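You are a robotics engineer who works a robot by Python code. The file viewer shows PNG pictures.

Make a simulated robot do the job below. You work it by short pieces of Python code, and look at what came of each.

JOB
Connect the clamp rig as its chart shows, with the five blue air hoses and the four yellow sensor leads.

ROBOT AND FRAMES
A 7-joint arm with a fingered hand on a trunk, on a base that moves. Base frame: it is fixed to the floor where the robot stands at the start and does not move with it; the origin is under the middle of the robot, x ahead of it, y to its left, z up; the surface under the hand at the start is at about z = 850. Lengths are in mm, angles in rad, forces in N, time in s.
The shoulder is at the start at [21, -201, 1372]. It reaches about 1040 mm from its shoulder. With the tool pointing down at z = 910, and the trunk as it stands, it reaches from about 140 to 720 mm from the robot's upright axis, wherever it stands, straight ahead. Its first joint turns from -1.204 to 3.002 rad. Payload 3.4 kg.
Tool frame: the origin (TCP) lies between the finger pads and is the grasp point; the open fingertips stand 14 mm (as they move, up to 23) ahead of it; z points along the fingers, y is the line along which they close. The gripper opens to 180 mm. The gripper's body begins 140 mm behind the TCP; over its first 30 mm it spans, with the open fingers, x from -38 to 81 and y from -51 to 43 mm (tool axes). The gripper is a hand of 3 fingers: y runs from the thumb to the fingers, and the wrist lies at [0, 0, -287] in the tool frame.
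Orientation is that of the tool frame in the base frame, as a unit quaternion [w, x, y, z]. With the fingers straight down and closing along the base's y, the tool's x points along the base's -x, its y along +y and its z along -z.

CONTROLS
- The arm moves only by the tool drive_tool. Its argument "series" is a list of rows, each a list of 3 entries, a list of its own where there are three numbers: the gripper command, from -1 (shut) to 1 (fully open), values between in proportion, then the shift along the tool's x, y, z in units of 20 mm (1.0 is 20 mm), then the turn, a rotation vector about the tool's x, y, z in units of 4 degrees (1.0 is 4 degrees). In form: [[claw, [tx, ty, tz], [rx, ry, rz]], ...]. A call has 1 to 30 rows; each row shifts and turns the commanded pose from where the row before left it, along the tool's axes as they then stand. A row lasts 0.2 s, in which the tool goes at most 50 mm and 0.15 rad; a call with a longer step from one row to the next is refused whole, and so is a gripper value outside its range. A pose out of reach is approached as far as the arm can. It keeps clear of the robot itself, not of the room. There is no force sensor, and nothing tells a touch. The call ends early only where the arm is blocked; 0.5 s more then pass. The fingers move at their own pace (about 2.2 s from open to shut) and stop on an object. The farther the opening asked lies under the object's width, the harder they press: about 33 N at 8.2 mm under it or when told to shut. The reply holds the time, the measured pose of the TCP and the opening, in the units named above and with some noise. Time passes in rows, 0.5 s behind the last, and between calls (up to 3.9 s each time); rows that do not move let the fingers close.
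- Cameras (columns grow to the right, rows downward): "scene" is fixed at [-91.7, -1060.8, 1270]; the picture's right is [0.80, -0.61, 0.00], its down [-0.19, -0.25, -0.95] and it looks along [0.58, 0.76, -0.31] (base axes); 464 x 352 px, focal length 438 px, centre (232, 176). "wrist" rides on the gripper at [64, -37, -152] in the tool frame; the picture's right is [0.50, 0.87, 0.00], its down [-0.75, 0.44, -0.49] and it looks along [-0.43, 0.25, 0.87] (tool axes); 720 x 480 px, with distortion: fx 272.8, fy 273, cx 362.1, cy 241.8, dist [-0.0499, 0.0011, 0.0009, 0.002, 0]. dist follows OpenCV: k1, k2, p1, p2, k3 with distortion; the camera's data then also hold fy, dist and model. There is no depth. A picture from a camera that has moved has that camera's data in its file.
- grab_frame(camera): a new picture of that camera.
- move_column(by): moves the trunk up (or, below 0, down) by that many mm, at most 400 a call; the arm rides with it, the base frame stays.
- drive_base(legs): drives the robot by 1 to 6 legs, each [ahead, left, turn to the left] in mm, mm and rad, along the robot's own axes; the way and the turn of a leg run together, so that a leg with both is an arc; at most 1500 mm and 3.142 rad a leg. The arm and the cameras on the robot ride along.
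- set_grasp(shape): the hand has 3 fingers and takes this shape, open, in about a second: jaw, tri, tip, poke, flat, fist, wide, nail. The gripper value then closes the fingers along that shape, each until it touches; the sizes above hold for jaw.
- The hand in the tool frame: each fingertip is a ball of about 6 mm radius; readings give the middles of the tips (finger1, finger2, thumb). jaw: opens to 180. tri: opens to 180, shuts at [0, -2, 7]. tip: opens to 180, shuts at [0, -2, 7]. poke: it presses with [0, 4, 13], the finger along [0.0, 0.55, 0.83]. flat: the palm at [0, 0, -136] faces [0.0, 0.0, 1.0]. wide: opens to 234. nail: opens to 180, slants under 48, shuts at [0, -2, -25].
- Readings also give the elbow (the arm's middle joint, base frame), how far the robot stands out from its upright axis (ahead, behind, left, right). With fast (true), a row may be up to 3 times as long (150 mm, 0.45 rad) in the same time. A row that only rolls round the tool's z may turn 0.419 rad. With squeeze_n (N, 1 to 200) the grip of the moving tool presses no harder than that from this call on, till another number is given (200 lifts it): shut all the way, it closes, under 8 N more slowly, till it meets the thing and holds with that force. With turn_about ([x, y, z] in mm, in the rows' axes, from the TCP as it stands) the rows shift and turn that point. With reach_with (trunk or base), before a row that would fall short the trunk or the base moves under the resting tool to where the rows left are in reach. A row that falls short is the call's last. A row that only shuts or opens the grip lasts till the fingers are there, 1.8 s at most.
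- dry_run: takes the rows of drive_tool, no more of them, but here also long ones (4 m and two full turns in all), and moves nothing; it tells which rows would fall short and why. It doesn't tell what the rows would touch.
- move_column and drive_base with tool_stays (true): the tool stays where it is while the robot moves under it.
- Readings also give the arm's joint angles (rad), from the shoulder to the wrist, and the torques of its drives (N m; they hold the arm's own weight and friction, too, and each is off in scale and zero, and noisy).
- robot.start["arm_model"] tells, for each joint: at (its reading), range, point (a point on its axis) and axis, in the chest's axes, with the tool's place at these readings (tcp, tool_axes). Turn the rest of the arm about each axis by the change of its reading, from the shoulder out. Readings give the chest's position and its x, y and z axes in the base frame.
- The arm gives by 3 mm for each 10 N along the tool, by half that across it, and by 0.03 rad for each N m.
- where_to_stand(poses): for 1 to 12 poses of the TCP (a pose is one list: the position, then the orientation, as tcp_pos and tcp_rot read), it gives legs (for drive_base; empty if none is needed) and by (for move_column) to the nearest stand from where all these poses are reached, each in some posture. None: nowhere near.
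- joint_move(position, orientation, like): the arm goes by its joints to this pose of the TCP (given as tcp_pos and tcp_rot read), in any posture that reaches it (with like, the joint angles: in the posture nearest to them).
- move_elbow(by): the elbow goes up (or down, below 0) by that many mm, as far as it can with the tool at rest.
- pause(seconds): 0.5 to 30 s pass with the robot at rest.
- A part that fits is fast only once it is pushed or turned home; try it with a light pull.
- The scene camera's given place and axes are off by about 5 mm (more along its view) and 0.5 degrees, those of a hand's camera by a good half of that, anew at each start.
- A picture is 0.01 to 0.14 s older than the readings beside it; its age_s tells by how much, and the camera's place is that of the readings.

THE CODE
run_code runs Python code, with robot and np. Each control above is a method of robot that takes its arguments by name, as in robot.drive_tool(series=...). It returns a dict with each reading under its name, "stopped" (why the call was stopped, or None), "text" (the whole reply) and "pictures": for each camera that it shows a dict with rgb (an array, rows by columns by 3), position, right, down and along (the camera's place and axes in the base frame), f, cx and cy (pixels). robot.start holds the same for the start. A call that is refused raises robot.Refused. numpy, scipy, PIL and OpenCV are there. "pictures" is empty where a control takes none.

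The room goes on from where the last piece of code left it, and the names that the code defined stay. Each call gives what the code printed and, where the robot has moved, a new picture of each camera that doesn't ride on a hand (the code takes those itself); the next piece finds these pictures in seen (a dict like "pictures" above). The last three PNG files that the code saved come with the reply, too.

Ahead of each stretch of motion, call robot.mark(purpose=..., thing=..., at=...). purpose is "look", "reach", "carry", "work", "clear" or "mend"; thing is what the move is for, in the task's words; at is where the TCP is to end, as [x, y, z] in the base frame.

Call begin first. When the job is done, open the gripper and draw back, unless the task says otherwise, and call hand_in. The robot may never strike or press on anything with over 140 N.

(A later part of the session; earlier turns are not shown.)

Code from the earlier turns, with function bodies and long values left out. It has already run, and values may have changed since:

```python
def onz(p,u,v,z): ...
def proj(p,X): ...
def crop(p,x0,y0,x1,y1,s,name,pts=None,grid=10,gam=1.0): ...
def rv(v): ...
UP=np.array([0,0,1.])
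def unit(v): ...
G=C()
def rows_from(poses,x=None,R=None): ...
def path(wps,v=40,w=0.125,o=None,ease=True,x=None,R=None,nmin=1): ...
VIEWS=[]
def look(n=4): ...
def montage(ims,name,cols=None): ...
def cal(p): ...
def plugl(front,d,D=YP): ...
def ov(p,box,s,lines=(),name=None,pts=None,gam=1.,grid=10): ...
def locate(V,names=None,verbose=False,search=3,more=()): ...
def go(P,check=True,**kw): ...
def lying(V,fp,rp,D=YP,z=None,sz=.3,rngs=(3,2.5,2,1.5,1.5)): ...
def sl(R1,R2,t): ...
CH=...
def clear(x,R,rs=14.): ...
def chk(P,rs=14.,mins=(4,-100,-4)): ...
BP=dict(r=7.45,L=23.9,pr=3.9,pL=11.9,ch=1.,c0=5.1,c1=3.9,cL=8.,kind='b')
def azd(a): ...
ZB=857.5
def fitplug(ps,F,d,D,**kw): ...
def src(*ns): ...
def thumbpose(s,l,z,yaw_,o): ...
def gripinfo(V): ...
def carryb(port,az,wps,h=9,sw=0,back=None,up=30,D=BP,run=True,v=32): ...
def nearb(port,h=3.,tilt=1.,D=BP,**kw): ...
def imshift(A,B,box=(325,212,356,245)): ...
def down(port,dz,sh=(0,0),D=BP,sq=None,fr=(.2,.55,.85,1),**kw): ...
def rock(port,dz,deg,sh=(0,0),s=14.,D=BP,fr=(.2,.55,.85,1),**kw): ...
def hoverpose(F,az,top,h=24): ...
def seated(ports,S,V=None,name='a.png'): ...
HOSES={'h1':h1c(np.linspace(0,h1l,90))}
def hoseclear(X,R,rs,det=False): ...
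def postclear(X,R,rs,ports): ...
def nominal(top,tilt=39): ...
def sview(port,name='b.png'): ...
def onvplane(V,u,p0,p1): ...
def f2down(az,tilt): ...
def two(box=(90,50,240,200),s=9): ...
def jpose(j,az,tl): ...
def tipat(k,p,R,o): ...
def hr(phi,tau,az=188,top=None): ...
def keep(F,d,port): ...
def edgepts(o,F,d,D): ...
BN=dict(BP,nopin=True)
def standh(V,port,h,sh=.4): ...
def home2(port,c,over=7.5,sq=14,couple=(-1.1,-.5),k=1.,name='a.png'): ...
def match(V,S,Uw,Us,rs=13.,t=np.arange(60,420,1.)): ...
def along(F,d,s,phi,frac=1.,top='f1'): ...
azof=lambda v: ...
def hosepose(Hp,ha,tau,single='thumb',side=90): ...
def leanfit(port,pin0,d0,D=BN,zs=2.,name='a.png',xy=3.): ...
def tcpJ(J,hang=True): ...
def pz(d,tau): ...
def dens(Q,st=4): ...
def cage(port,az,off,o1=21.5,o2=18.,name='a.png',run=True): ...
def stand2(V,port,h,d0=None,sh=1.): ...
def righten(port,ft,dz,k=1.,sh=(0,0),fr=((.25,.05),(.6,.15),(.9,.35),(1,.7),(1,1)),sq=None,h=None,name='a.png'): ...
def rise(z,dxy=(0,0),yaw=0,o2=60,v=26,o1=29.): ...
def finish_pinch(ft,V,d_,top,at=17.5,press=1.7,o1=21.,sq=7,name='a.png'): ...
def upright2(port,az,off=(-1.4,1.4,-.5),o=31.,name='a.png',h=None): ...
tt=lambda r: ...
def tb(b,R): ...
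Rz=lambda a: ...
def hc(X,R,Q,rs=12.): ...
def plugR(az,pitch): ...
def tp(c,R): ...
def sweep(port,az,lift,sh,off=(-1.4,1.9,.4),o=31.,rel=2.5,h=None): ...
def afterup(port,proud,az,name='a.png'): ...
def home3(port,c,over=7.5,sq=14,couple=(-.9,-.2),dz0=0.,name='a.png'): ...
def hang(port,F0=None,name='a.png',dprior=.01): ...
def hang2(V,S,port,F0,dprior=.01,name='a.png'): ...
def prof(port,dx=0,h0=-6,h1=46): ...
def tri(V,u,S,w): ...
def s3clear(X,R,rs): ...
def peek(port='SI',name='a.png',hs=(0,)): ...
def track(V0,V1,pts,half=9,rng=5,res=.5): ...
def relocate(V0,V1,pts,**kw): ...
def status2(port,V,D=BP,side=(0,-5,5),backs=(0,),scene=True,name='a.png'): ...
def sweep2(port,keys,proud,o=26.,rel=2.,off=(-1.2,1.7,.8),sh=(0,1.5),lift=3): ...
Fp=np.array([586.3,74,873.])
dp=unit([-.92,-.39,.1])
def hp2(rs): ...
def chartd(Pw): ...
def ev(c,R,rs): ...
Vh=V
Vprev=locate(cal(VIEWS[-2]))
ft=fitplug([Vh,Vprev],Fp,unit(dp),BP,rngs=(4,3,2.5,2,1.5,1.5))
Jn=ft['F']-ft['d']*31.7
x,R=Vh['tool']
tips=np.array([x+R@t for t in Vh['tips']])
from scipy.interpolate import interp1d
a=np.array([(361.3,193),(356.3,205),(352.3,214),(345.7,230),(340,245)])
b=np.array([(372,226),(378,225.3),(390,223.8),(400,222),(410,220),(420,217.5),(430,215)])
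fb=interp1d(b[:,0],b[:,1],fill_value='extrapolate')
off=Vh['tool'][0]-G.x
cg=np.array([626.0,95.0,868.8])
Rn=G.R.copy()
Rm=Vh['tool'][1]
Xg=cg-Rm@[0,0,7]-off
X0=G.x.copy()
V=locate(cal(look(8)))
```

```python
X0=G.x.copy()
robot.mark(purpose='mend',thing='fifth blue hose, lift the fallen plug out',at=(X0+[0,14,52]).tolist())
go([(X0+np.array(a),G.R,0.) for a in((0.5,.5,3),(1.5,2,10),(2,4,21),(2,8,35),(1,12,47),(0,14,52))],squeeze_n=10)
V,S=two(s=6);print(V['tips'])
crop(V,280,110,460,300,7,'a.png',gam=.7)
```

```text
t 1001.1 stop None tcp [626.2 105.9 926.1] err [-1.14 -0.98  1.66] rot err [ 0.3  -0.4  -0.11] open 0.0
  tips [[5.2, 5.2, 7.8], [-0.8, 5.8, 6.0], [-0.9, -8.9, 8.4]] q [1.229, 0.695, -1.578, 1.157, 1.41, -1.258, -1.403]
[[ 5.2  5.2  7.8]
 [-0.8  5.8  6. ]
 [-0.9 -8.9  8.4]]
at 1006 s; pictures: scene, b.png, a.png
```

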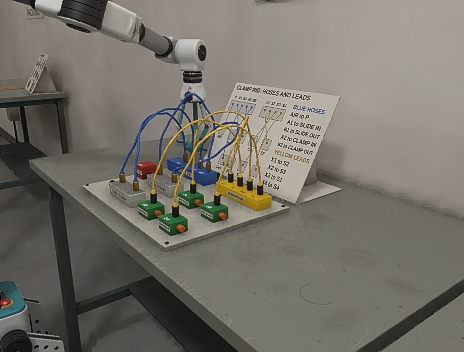

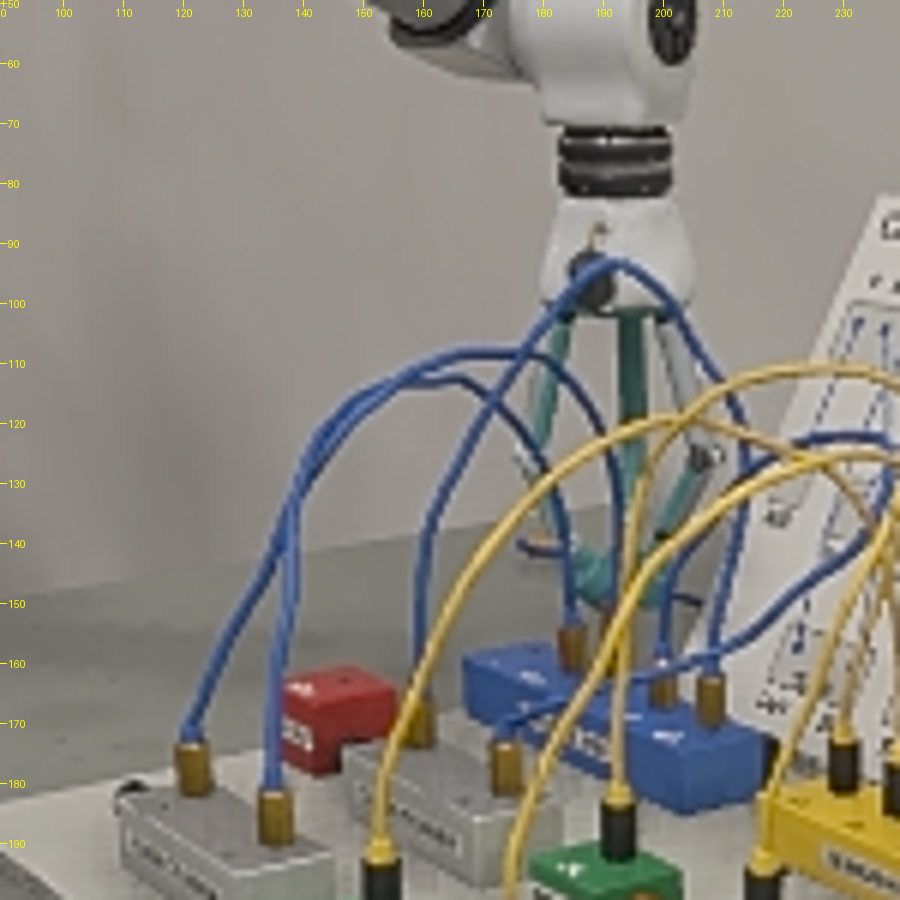

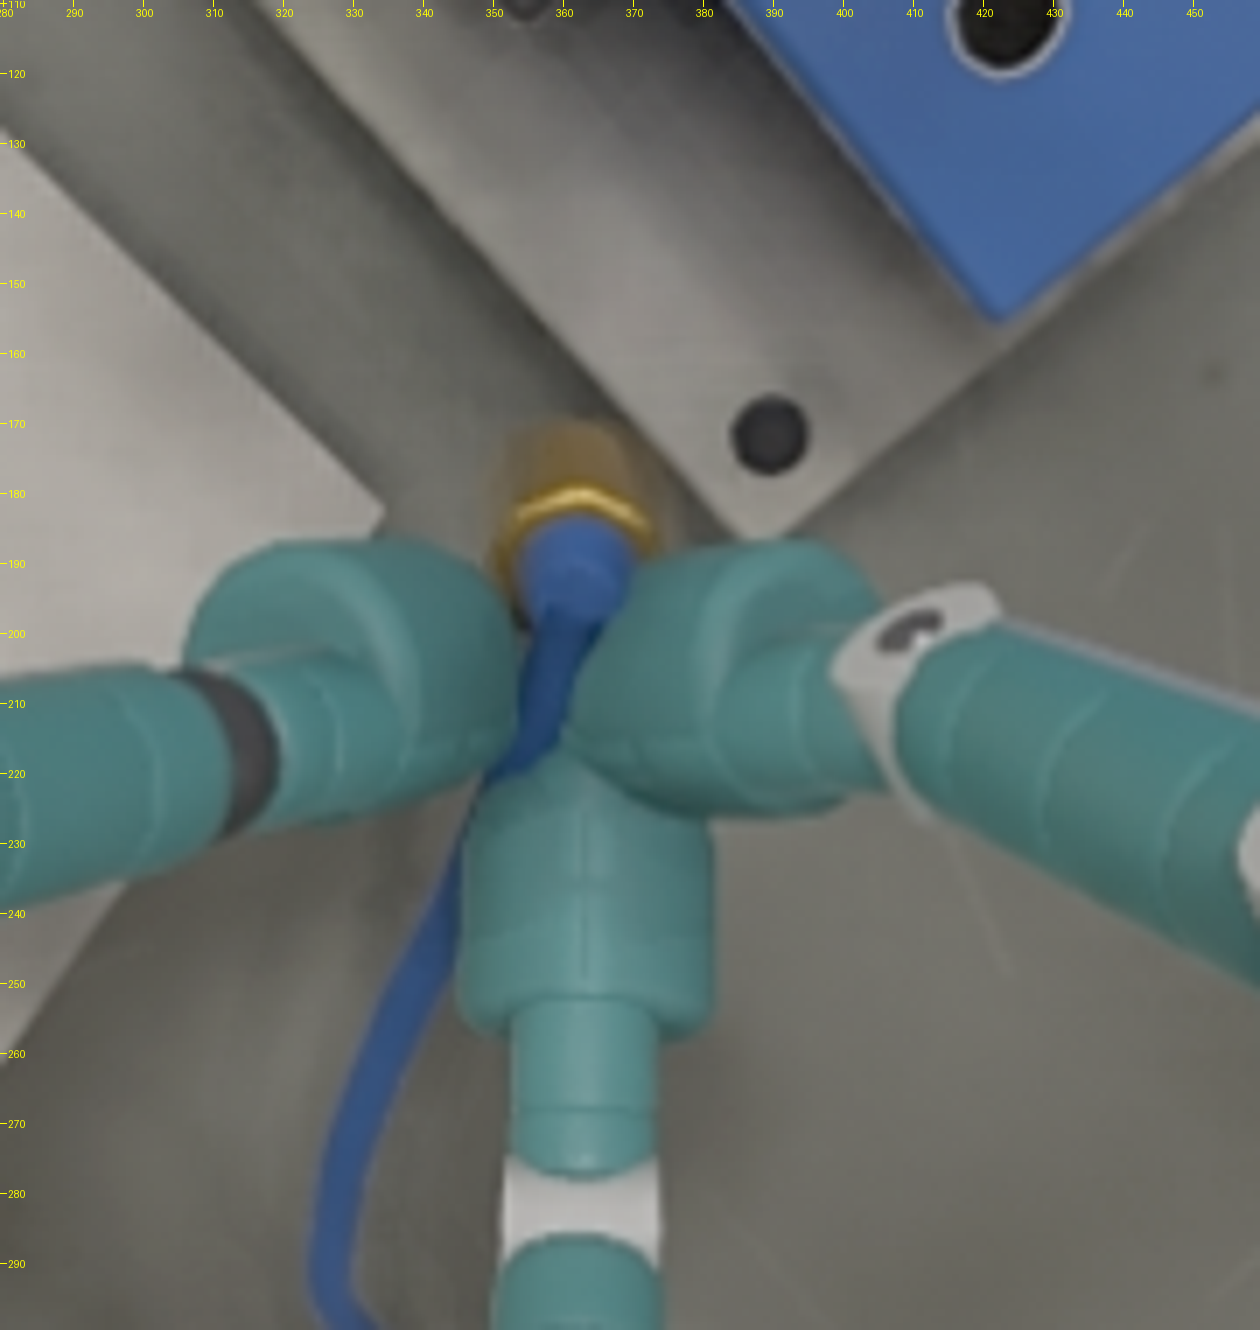

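```python
ps=[cal(look(1)) for i in range(6)]
montage([crop(p,330,150,400,240,6,None,gam=.7) for p in ps],'a.png',cols=3)
V=cal(look(4));crop(V,0,0,720,480,2,'b.png',grid=50,gam=.8)
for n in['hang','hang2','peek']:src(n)
```

```text
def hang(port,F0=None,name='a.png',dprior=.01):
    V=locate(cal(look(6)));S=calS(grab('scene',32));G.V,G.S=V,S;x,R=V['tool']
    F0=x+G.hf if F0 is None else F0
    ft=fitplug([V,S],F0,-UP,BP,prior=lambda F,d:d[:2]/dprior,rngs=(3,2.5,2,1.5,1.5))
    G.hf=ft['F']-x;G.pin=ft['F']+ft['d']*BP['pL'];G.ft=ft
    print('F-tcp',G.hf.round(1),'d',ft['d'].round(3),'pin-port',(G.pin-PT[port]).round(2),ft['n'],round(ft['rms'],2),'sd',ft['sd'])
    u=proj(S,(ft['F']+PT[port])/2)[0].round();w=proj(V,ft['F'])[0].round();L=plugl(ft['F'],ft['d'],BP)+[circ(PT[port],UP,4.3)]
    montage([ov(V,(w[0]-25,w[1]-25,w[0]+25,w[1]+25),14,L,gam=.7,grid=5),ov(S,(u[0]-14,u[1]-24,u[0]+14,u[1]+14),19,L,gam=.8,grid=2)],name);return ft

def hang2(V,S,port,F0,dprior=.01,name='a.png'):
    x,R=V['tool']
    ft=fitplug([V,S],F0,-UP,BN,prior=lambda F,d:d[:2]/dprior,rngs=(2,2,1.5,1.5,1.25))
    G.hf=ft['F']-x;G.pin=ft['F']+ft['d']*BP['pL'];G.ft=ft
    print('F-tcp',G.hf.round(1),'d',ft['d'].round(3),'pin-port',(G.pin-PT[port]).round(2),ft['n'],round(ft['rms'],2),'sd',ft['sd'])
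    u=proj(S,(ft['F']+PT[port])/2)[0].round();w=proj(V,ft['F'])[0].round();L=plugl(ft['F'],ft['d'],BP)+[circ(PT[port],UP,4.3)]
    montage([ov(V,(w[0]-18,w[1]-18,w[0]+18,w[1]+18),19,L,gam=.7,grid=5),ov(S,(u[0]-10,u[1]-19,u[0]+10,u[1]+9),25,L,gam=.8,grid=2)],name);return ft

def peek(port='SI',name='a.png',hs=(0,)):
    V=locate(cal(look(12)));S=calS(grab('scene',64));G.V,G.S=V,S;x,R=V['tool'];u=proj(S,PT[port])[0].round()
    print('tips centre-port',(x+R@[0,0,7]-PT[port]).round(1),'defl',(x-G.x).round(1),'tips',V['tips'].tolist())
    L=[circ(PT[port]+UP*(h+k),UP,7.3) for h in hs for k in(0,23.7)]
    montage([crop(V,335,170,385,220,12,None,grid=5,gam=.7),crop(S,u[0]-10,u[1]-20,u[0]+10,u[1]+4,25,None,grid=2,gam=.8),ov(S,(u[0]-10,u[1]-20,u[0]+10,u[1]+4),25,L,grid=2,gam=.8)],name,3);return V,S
at 1006 s; pictures: a.png, b.png
```

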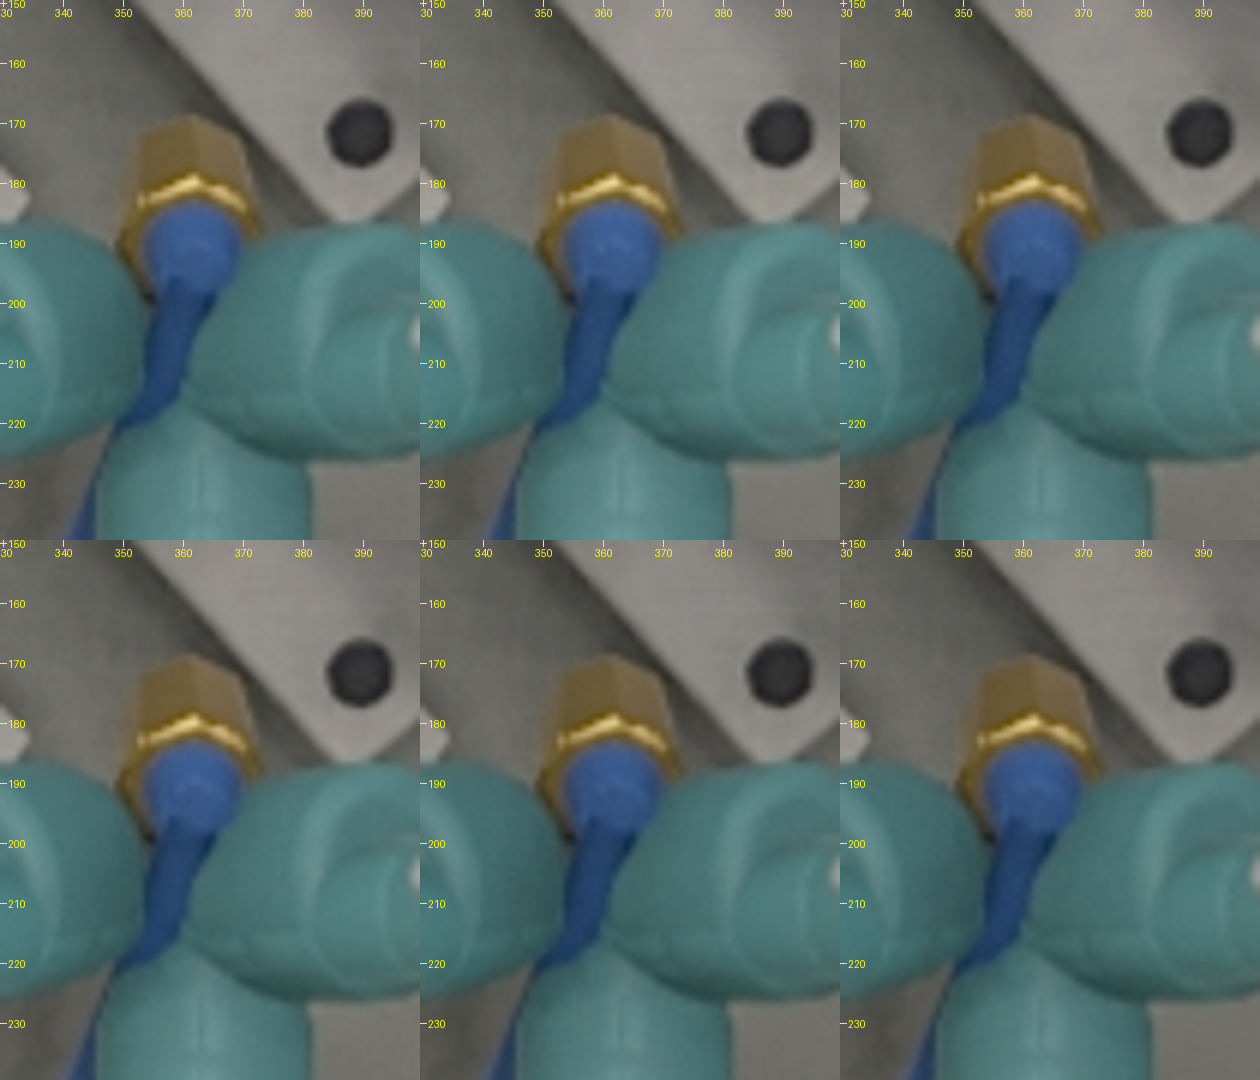

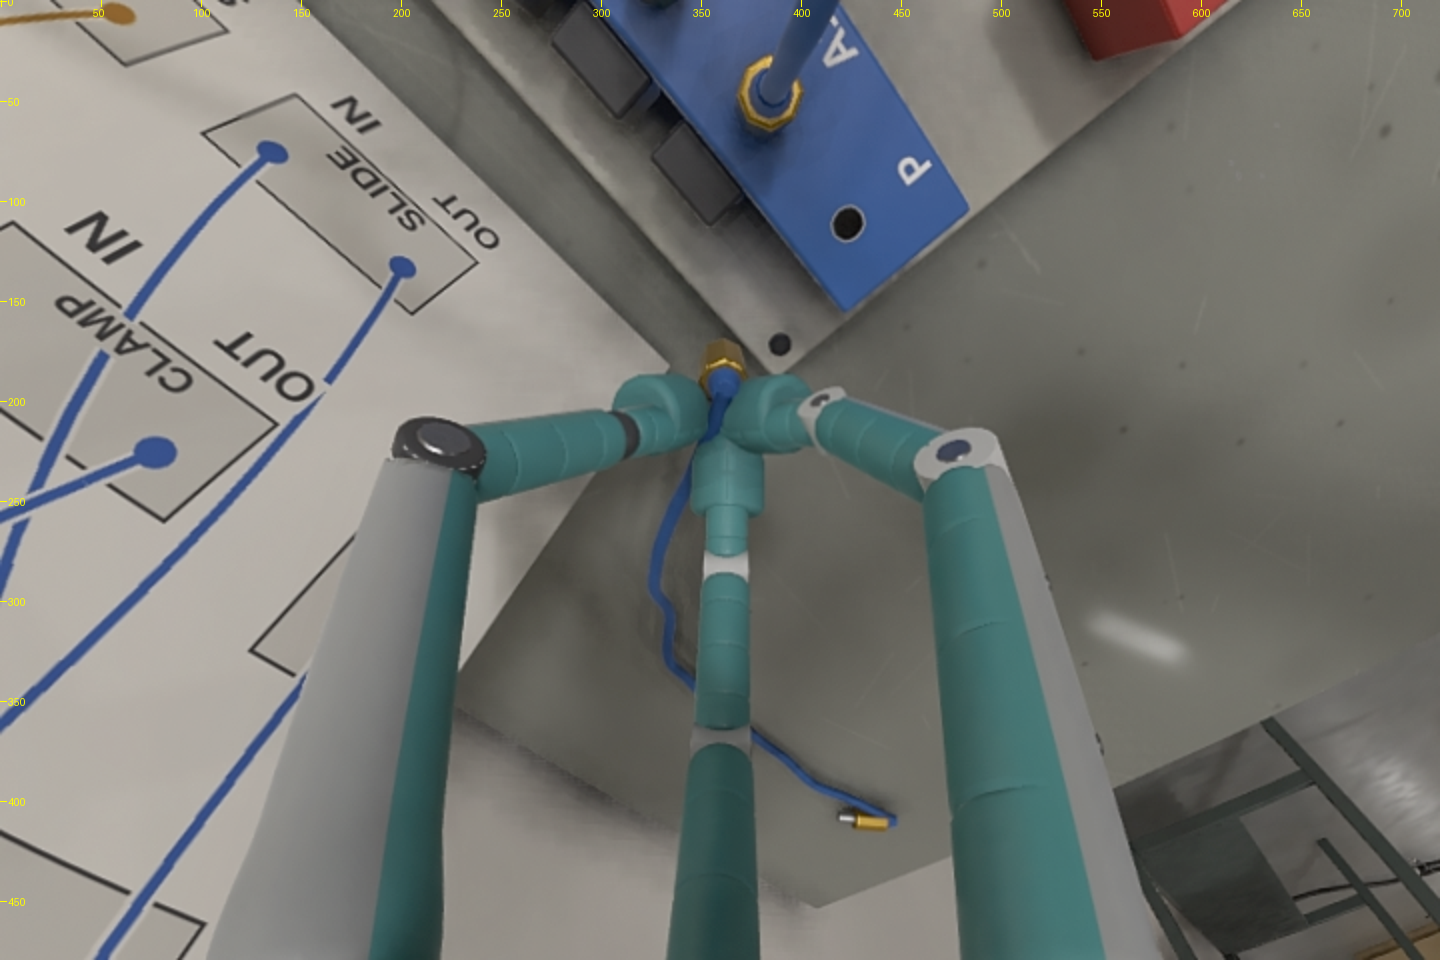

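```python
n=len(VIEWS);print(n)
for i in range(n-30,n):print(i,VIEWS[i]['cmd'][0].round(),np.linalg.norm(VIEWS[i]['tips'][:,:2],axis=1).round(1))
```

```text
530
500 [ 328. -102.  943.] [8.2 5.8 3. ]
501 [ 326. -102.  942.] [8.2 5.8 3. ]
502 [ 328. -102.  950.] [7.7 5.8 3.9]
503 [ 328. -102.  953.] [7.7 5.8 3.4]
504 [ 286. -132.  973.] [23.5 22.8 22.8]
505 [310. 446. 890.] [20.  20.5 20.8]
506 [314. 442. 863.] [12.3 11.9 11.4]
507 [548.  95. 942.] [12.4 12.8 10.1]
508 [548.  92. 932.] [13.5 12.8  8.8]
509 [548.  92. 932.] [13.5 12.8  8.8]
510 [549.  91. 926.] [14.1 12.8  8.8]
511 [548.  92. 924.] [14.1 12.8  8.8]
512 [548.  92. 923.] [12.8 11.9  6.3]
513 [558.  88. 929.] [19.1 19.5 19.3]
514 [556.  85. 911.] [5.3 5.8 1.5]
515 [556.  85. 911.] [5.3 5.8 1.5]
516 [556.  85. 911.] [5.3 5.8 1.5]
517 [580. 122. 962.] [20.6 21.5 21. ]
518 [580. 122. 962.] [20.6 21.5 21. ]
519 [580. 122. 962.] [20.6 21.5 21. ]
520 [627.  92. 889.] [17.3 17.7 18.3]
521 [627.  93. 872.] [ 7.4 11.2  9.6]
522 [627. 107. 924.] [7.4 5.9 8.9]
523 [627. 107. 924.] [7.4 5.9 8.9]
524 [627. 107. 924.] [7.4 5.9 8.9]
525 [627. 107. 924.] [7.4 5.9 8.9]
526 [627. 107. 924.] [7.4 5.9 8.9]
527 [627. 107. 924.] [7.4 5.9 8.9]
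528 [627. 107. 924.] [7.4 5.9 8.9]
529 [627. 107. 924.] [7.4 5.9 8.9]
at 1006 s; pictures: none, as the robot has not moved
```

```python
montage([crop(VIEWS[i],0,0,720,480,1,None,grid=0,gam=.8) for i in (505,506,507,513)],'a.png',cols=2)
montage([crop(VIEWS[i],280,150,440,310,4,None,grid=0,gam=.7) for i in (506,507,511,512,513,514)],'b.png',cols=3)
```

```text
at 1006 s; pictures: a.png, b.png
```

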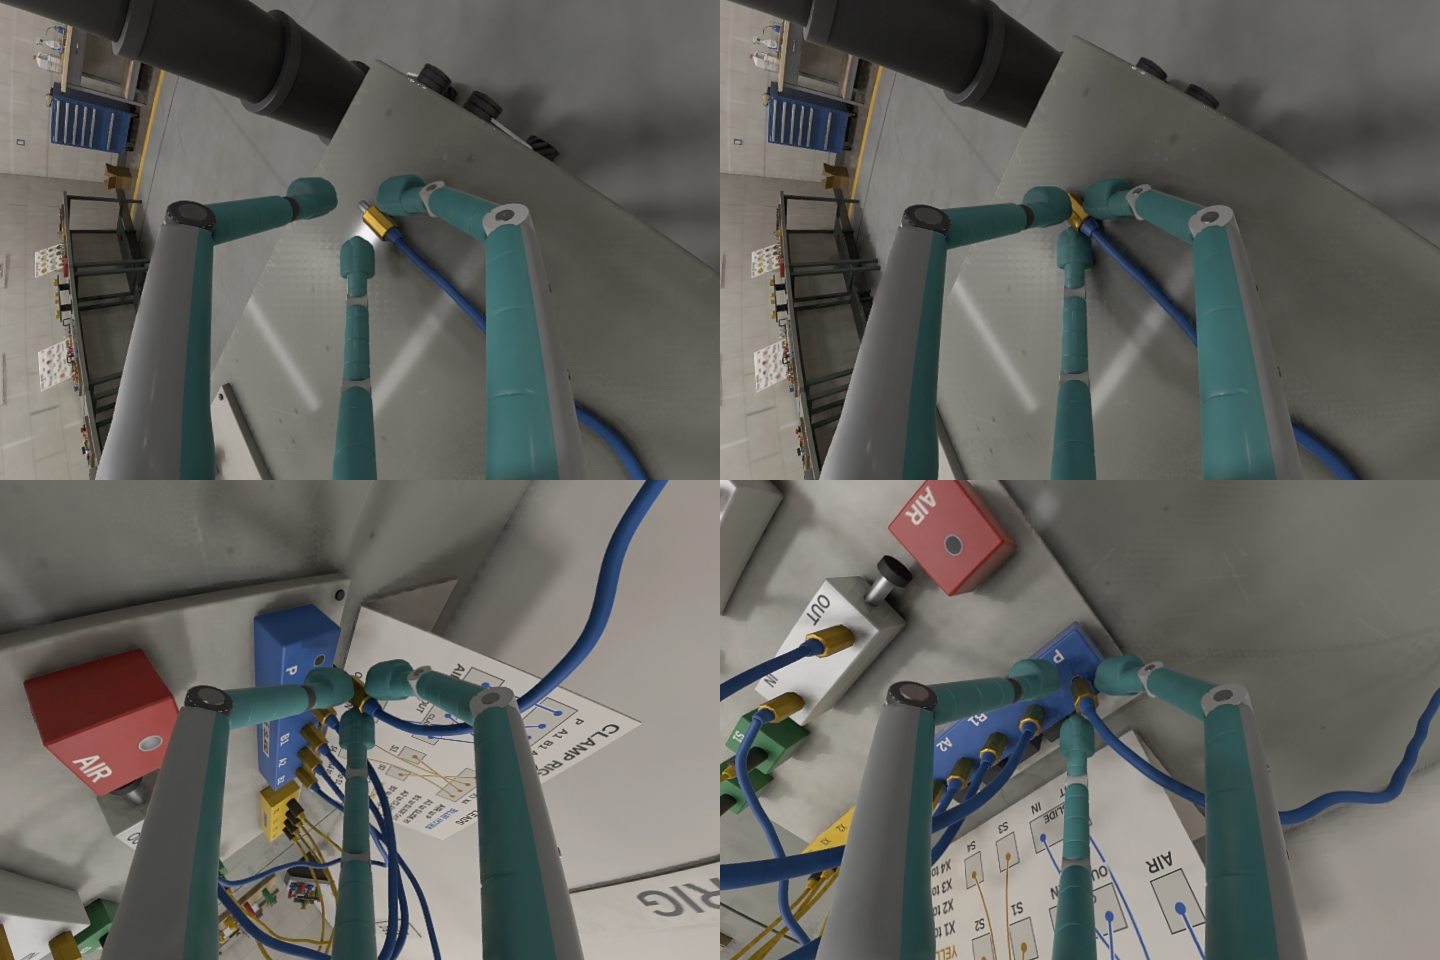

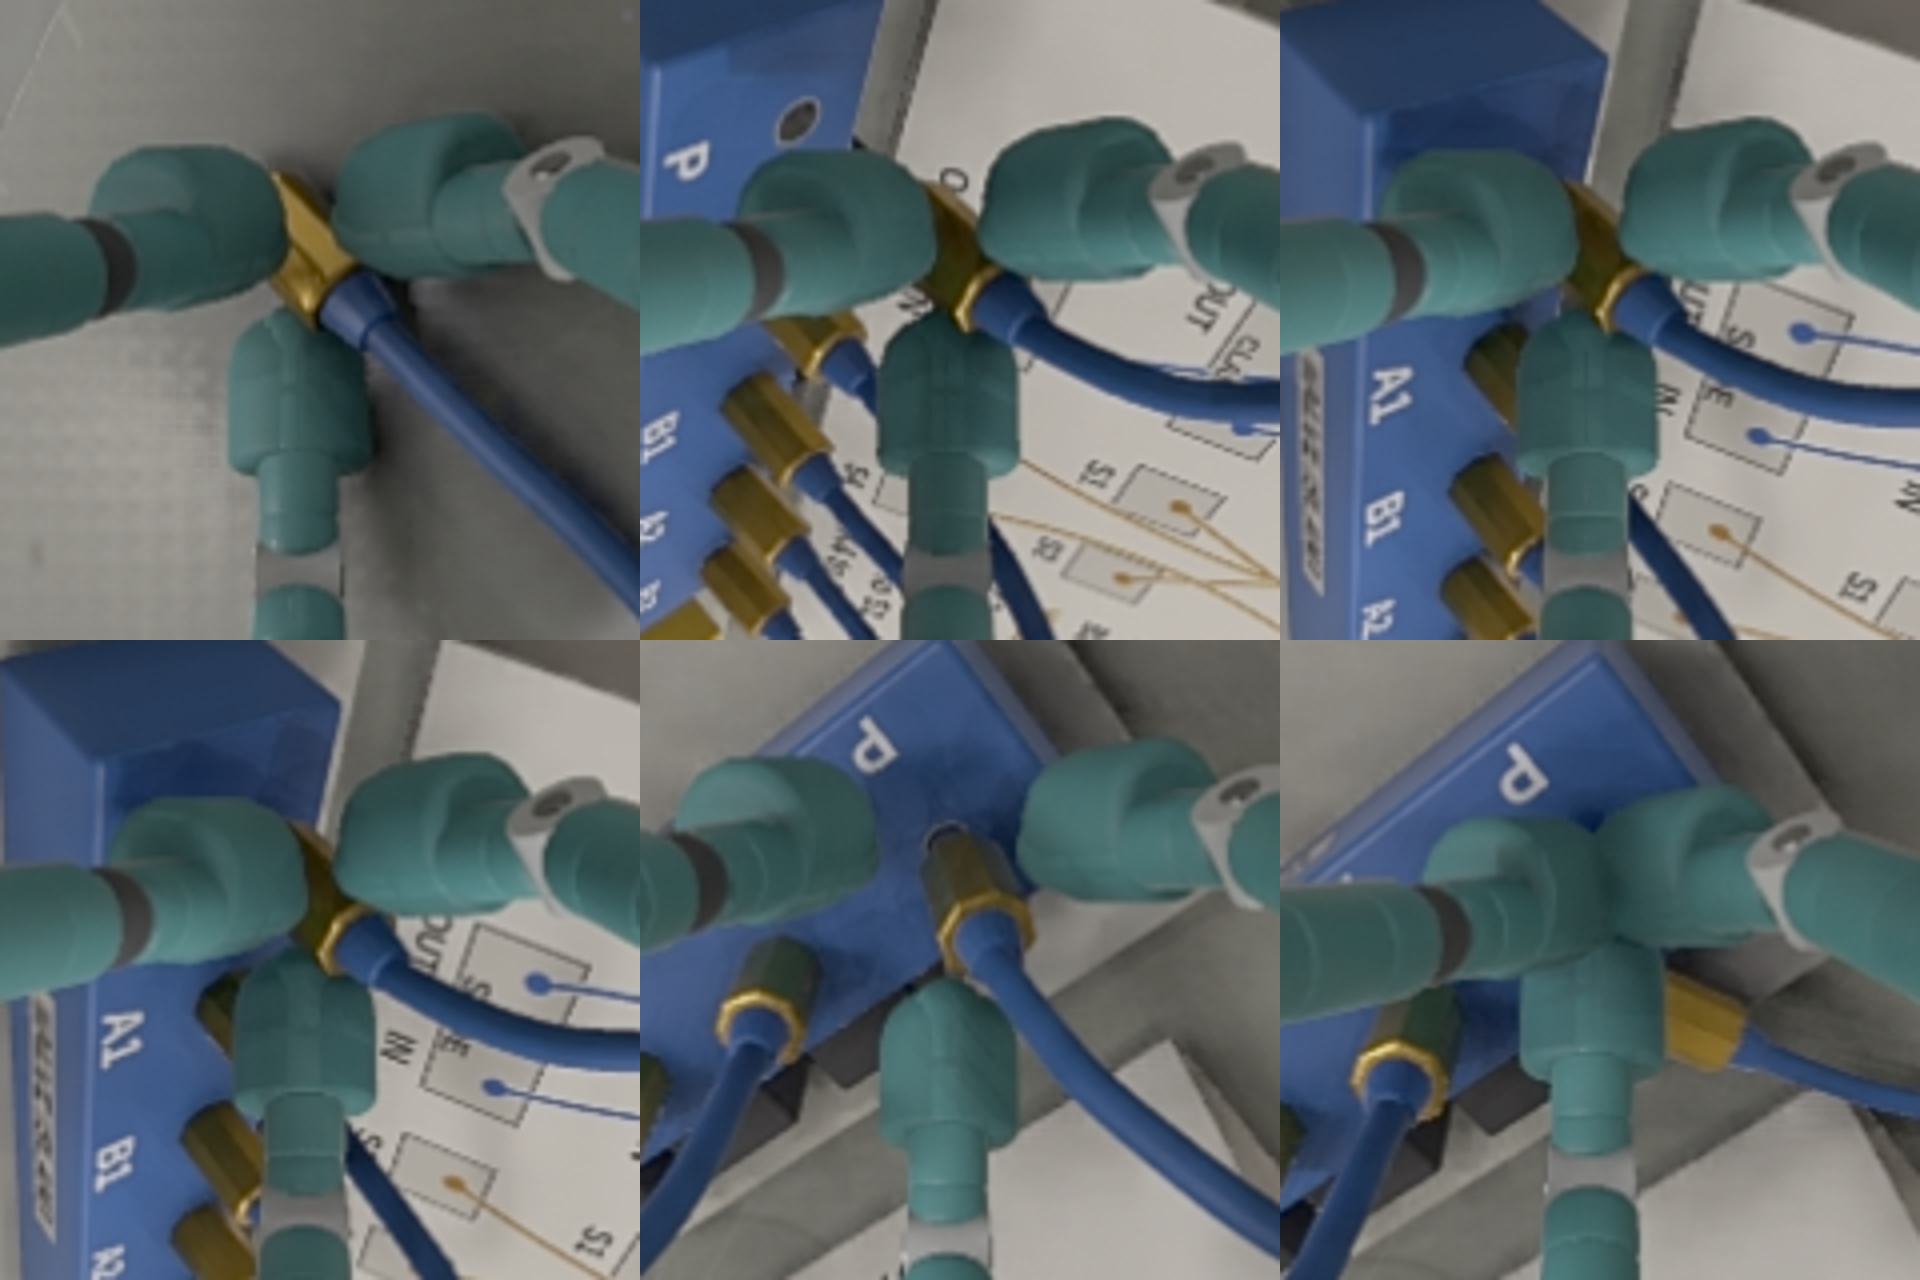

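```python
crop(Vh,300,190,500,460,5,'a.png',gam=.7)
ln=lambda Q:np.linalg.norm(np.diff(np.array(Q),axis=0),axis=1).sum()
for k in HOSES:print(k,round(ln(HOSES[k])))
uv=[(361.3,193,871),(352.3,214,869),(340,245,864),(331,280,858),(330,305,855),(339,325,855),(340,352,855),(375,387,855),(416,418,855),(440,427,855),(458,436,856)]
Q=np.array([onz(Vh,u,v,z) for u,v,z in uv]);print(Q.round(),ln(Q))
print(onz(Vh,431,436,857.5),onz(Vh,456,439,857.5))
V=locate(cal(look(6)));x,R=V['tool']
ft=fitplug([V],x+[-13,-6,-36],-UP,BN,prior=lambda F,d:d[:2]/.01,rngs=(4,3,2.5,2,1.5,1.5));print(ft['F']-x,ft['n'],ft['rms'])
ov(V,(330,150,400,240),12,plugl(ft['F'],ft['d'],BP),name='b.png',gam=.7)
```

```text
h1 427
h2 426
h3 425
y3 402
h4 425
[[617.  88. 871.]
 [632.  96. 869.]
 [658. 110. 864.]
 [690. 132. 858.]
 [713. 154. 855.]
 [725. 178. 855.]
 [752. 208. 855.]
 [765. 281. 855.]
 [770. 371. 855.]
 [760. 414. 855.]
 [755. 452. 856.]] 433.0260946014112
[780.85 421.85 857.5 ] [759.89 454.74 857.5 ]
locate ['P'] rms px 0.03 tool-cmd [-1.39  1.3   2.08] [ 0.28 -0.58 -0.06]
[-11.38  -9.4  -38.59] [61] 0.3249029897971155
at 1006 s; pictures: a.png, b.png
```

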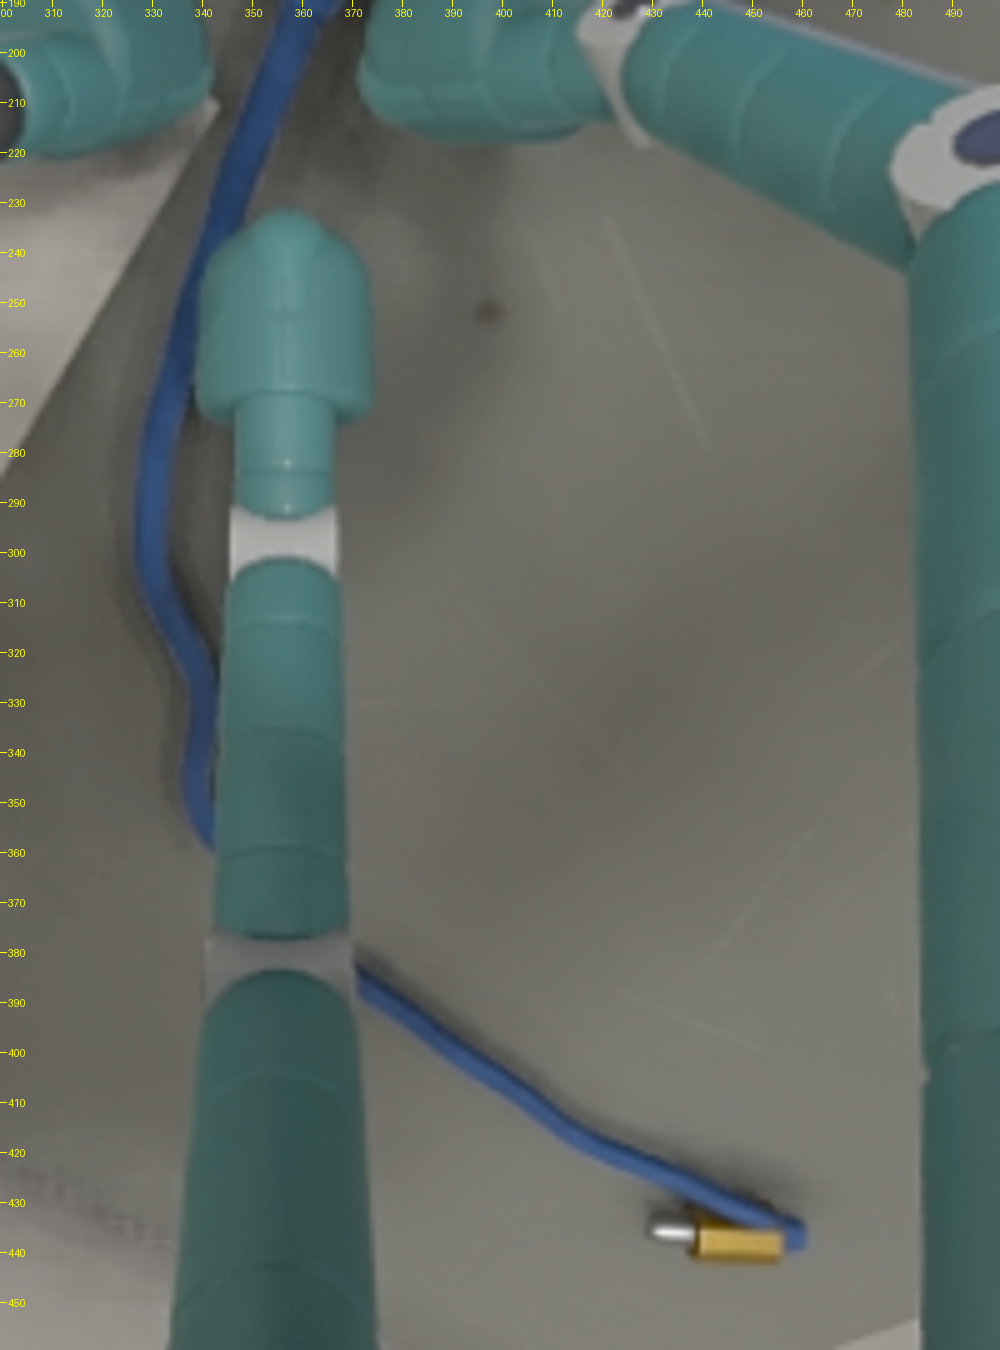

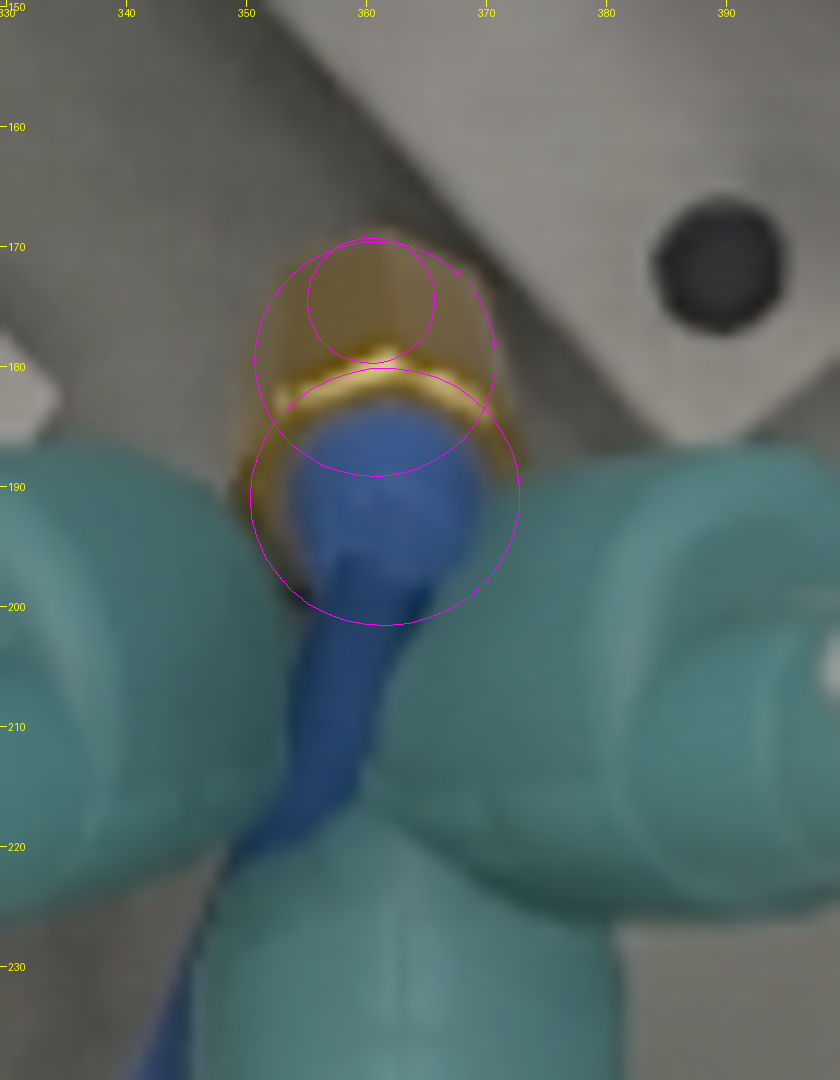

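```python
off=np.array([-1.4,1.3,2.1])
azl=208.
Rl=rv(UP*np.radians(-11.5))@G.R
B=np.array([392.,255,857.5])
Tf=B+14.8*azd(azl-180)+UP*8.0-off   # final TCP cmd
bk=azd(azl-180)
zc=850.5+38.6+12.2-off[2]
T0=np.r_[(Tf-56*bk)[:2],zc+.5]
P1=path([((615,150,925),G.R),((520,205,922),sl(G.R,Rl,.5)),((400,222,912),Rl),(T0+[3,-2,2],Rl)],v=32,o=0.)
P2=[(T0,Rl,0.)]+[(np.r_[(T0+bk*s)[:2],z],Rl,0.) for s,z in((7,zc-.5),(20,zc-4),(35,zc-13),(47,zc-25),(54,Tf[2]+3),(56,Tf[2]))]
P=P1+P2;print(len(P),T0,Tf);chk(P,9)
Fl=B+31.7*azd(azl)
Xh,Rh=hoverpose(Fl-9*azd(azl),azl,'thumb')
print(Xh)
Pq=path([(Tf+UP*30,sl(Rl,Rh,.12)),(Xh+UP*12,sl(Rl,Rh,.7)),(Xh,Rh)],v=16,o=26.,x=Tf,R=Rl)
print(len(Pq))
print(robot.dry_run(series=rows_from([(Tf,Rl,0),(Tf+UP*30,Rl,26),(Xh,Rh,26),(Xh-UP*26,Rh,26)]))['text'])
print(np.array([clear(x,R,18) for x,R,o in Pq]).min(0))
```

```text
18 [357.02 234.36 899.7 ] [406.47 260.65 863.4 ]
rows 18 min clearance chart/rig/table [36.6  28.33 -0.58] [ 0  0 17]
every row is in reach
[388.27 253.02 889.76]
13
every row is in reach
fingertips at the last pose, as now bent (base frame): [[384.0, 258.0, 855.0], [388.0, 253.0, 856.0], [378.0, 249.0, 865.0]]
[220.69 116.19   9.03]
at 1006 s; pictures: scene
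```

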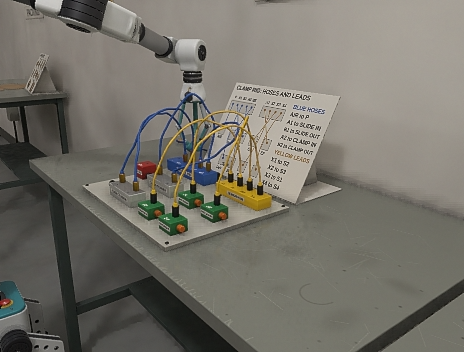

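```python
robot.mark(purpose='mend',thing='fifth blue hose, lay the fallen plug on the open table',at=Tf.tolist())
go(P,squeeze_n=10)
V=cal(look(6));G.V=V;print(V['tips'])
crop(V,0,0,720,480,2,'b.png',grid=50,gam=.8);crop(V,300,110,440,270,7,'a.png',gam=.7)
```

```text
t 1009.9 stop None tcp [404.7 261.3 865.3] err [-1.77  0.65  1.9 ] rot err [ 0.34 -0.56 -0.16] open 0.0
  tips [[5.2, 5.2, 7.8], [-0.8, 5.8, 6.0], [-0.9, -8.9, 8.4]] q [1.031, 0.878, -1.716, 1.997, 0.993, -1.232, -0.445]
[[ 5.2  5.2  7.8]
 [-0.8  5.8  6. ]
 [-0.9 -8.9  8.4]]
at 1010 s; pictures: scene, b.png, a.png
```

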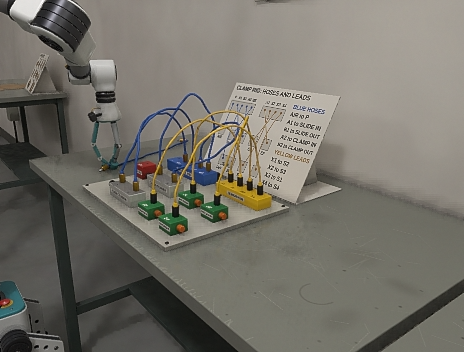

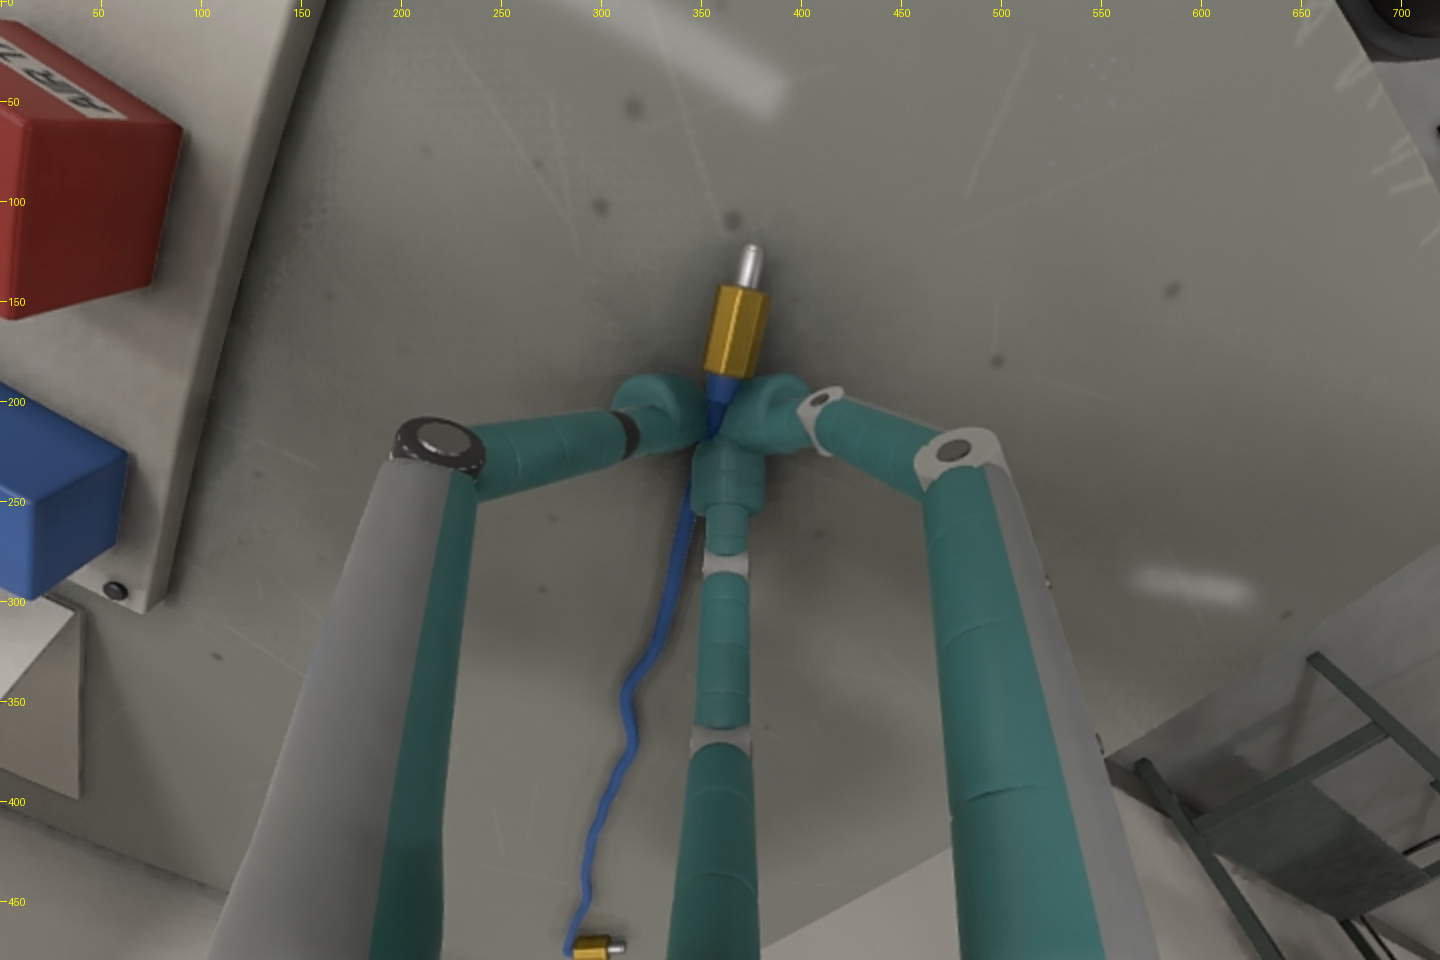

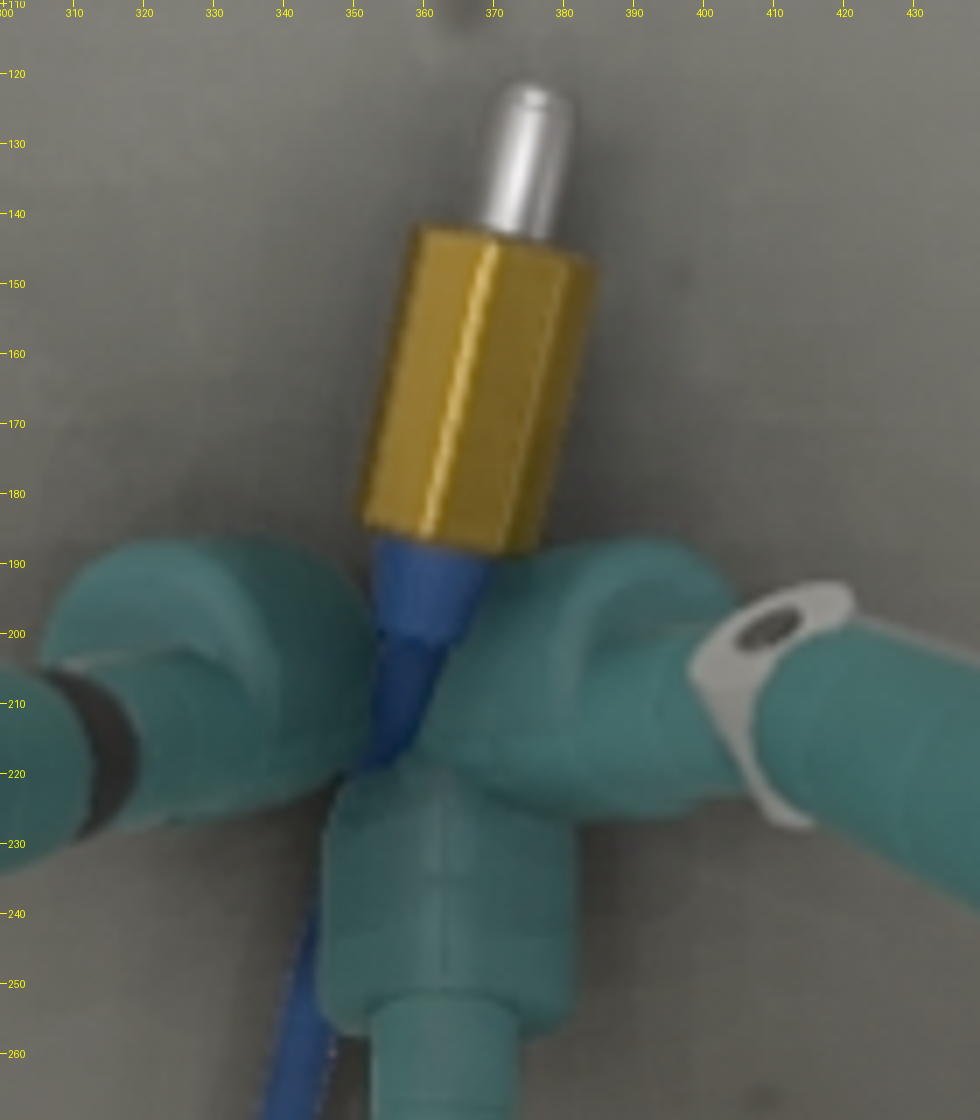

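```python
ft=lying(V,(371,145),(363,187),BP,z=ZB,sz=1.)
Fl=ft['F'];azl=np.degrees(np.arctan2(ft['d'][1],ft['d'][0]))%360;print(azl)
print('far',onz(V,284,474,857.5),onz(V,312,473,857.5))
Xh,Rh=hoverpose(Fl-9*azd(azl),azl,'thumb');Xh=Xh-off
X0=G.x.copy();R0=G.R.copy()
Pq=[(X0,R0,24.)]+path([(X0+UP*26,sl(R0,Rh,.1)),(Xh+UP*13,sl(R0,Rh,.7)),(Xh,Rh)],v=16,o=26.)
chk(Pq,18);print(np.array([clear(x,R,18)[2] for x,R,o in Pq]).round())
robot.mark(purpose='reach',thing='fifth blue hose, first plug',at=Xh.tolist())
go(Pq)
V=cal(look(8));G.V=V
crop(V,0,0,720,480,2,'b.png',grid=50,gam=.8);ov(V,(320,160,440,280),8,plugl(Fl,ft['d'],BP),'a.png',gam=.7)
```

```text
F [362.33 240.98 861.83] az -154.6 dz -0.16 sd [0. 0. 0. 0. 0.] rms 0.49 [64]
205.41455814728207
far [784.67 418.84 857.5 ] [755.65 447.67 857.5 ]
rows 15 min clearance chart/rig/table [216.83 111.39  -0.65] [14  0  0]
every row is in reach
[-1.  8. 23. 26. 27. 29. 30. 30. 31. 31. 31. 29. 26. 22. 19.]
t 1014.9 stop None tcp [388.3 252.1 888.9] err [-0.24  0.63  1.24] rot err [ 0.8  -0.64  0.05] open 25.4
  tips [[16.5, 8.9, 7.5], [-17.5, 10.0, 6.8], [0.1, -20.2, 7.9]] q [1.143, 0.361, -1.754, 1.183, 1.658, -1.845, 0.452]
at 1015 s; pictures: scene, b.png, a.png
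```

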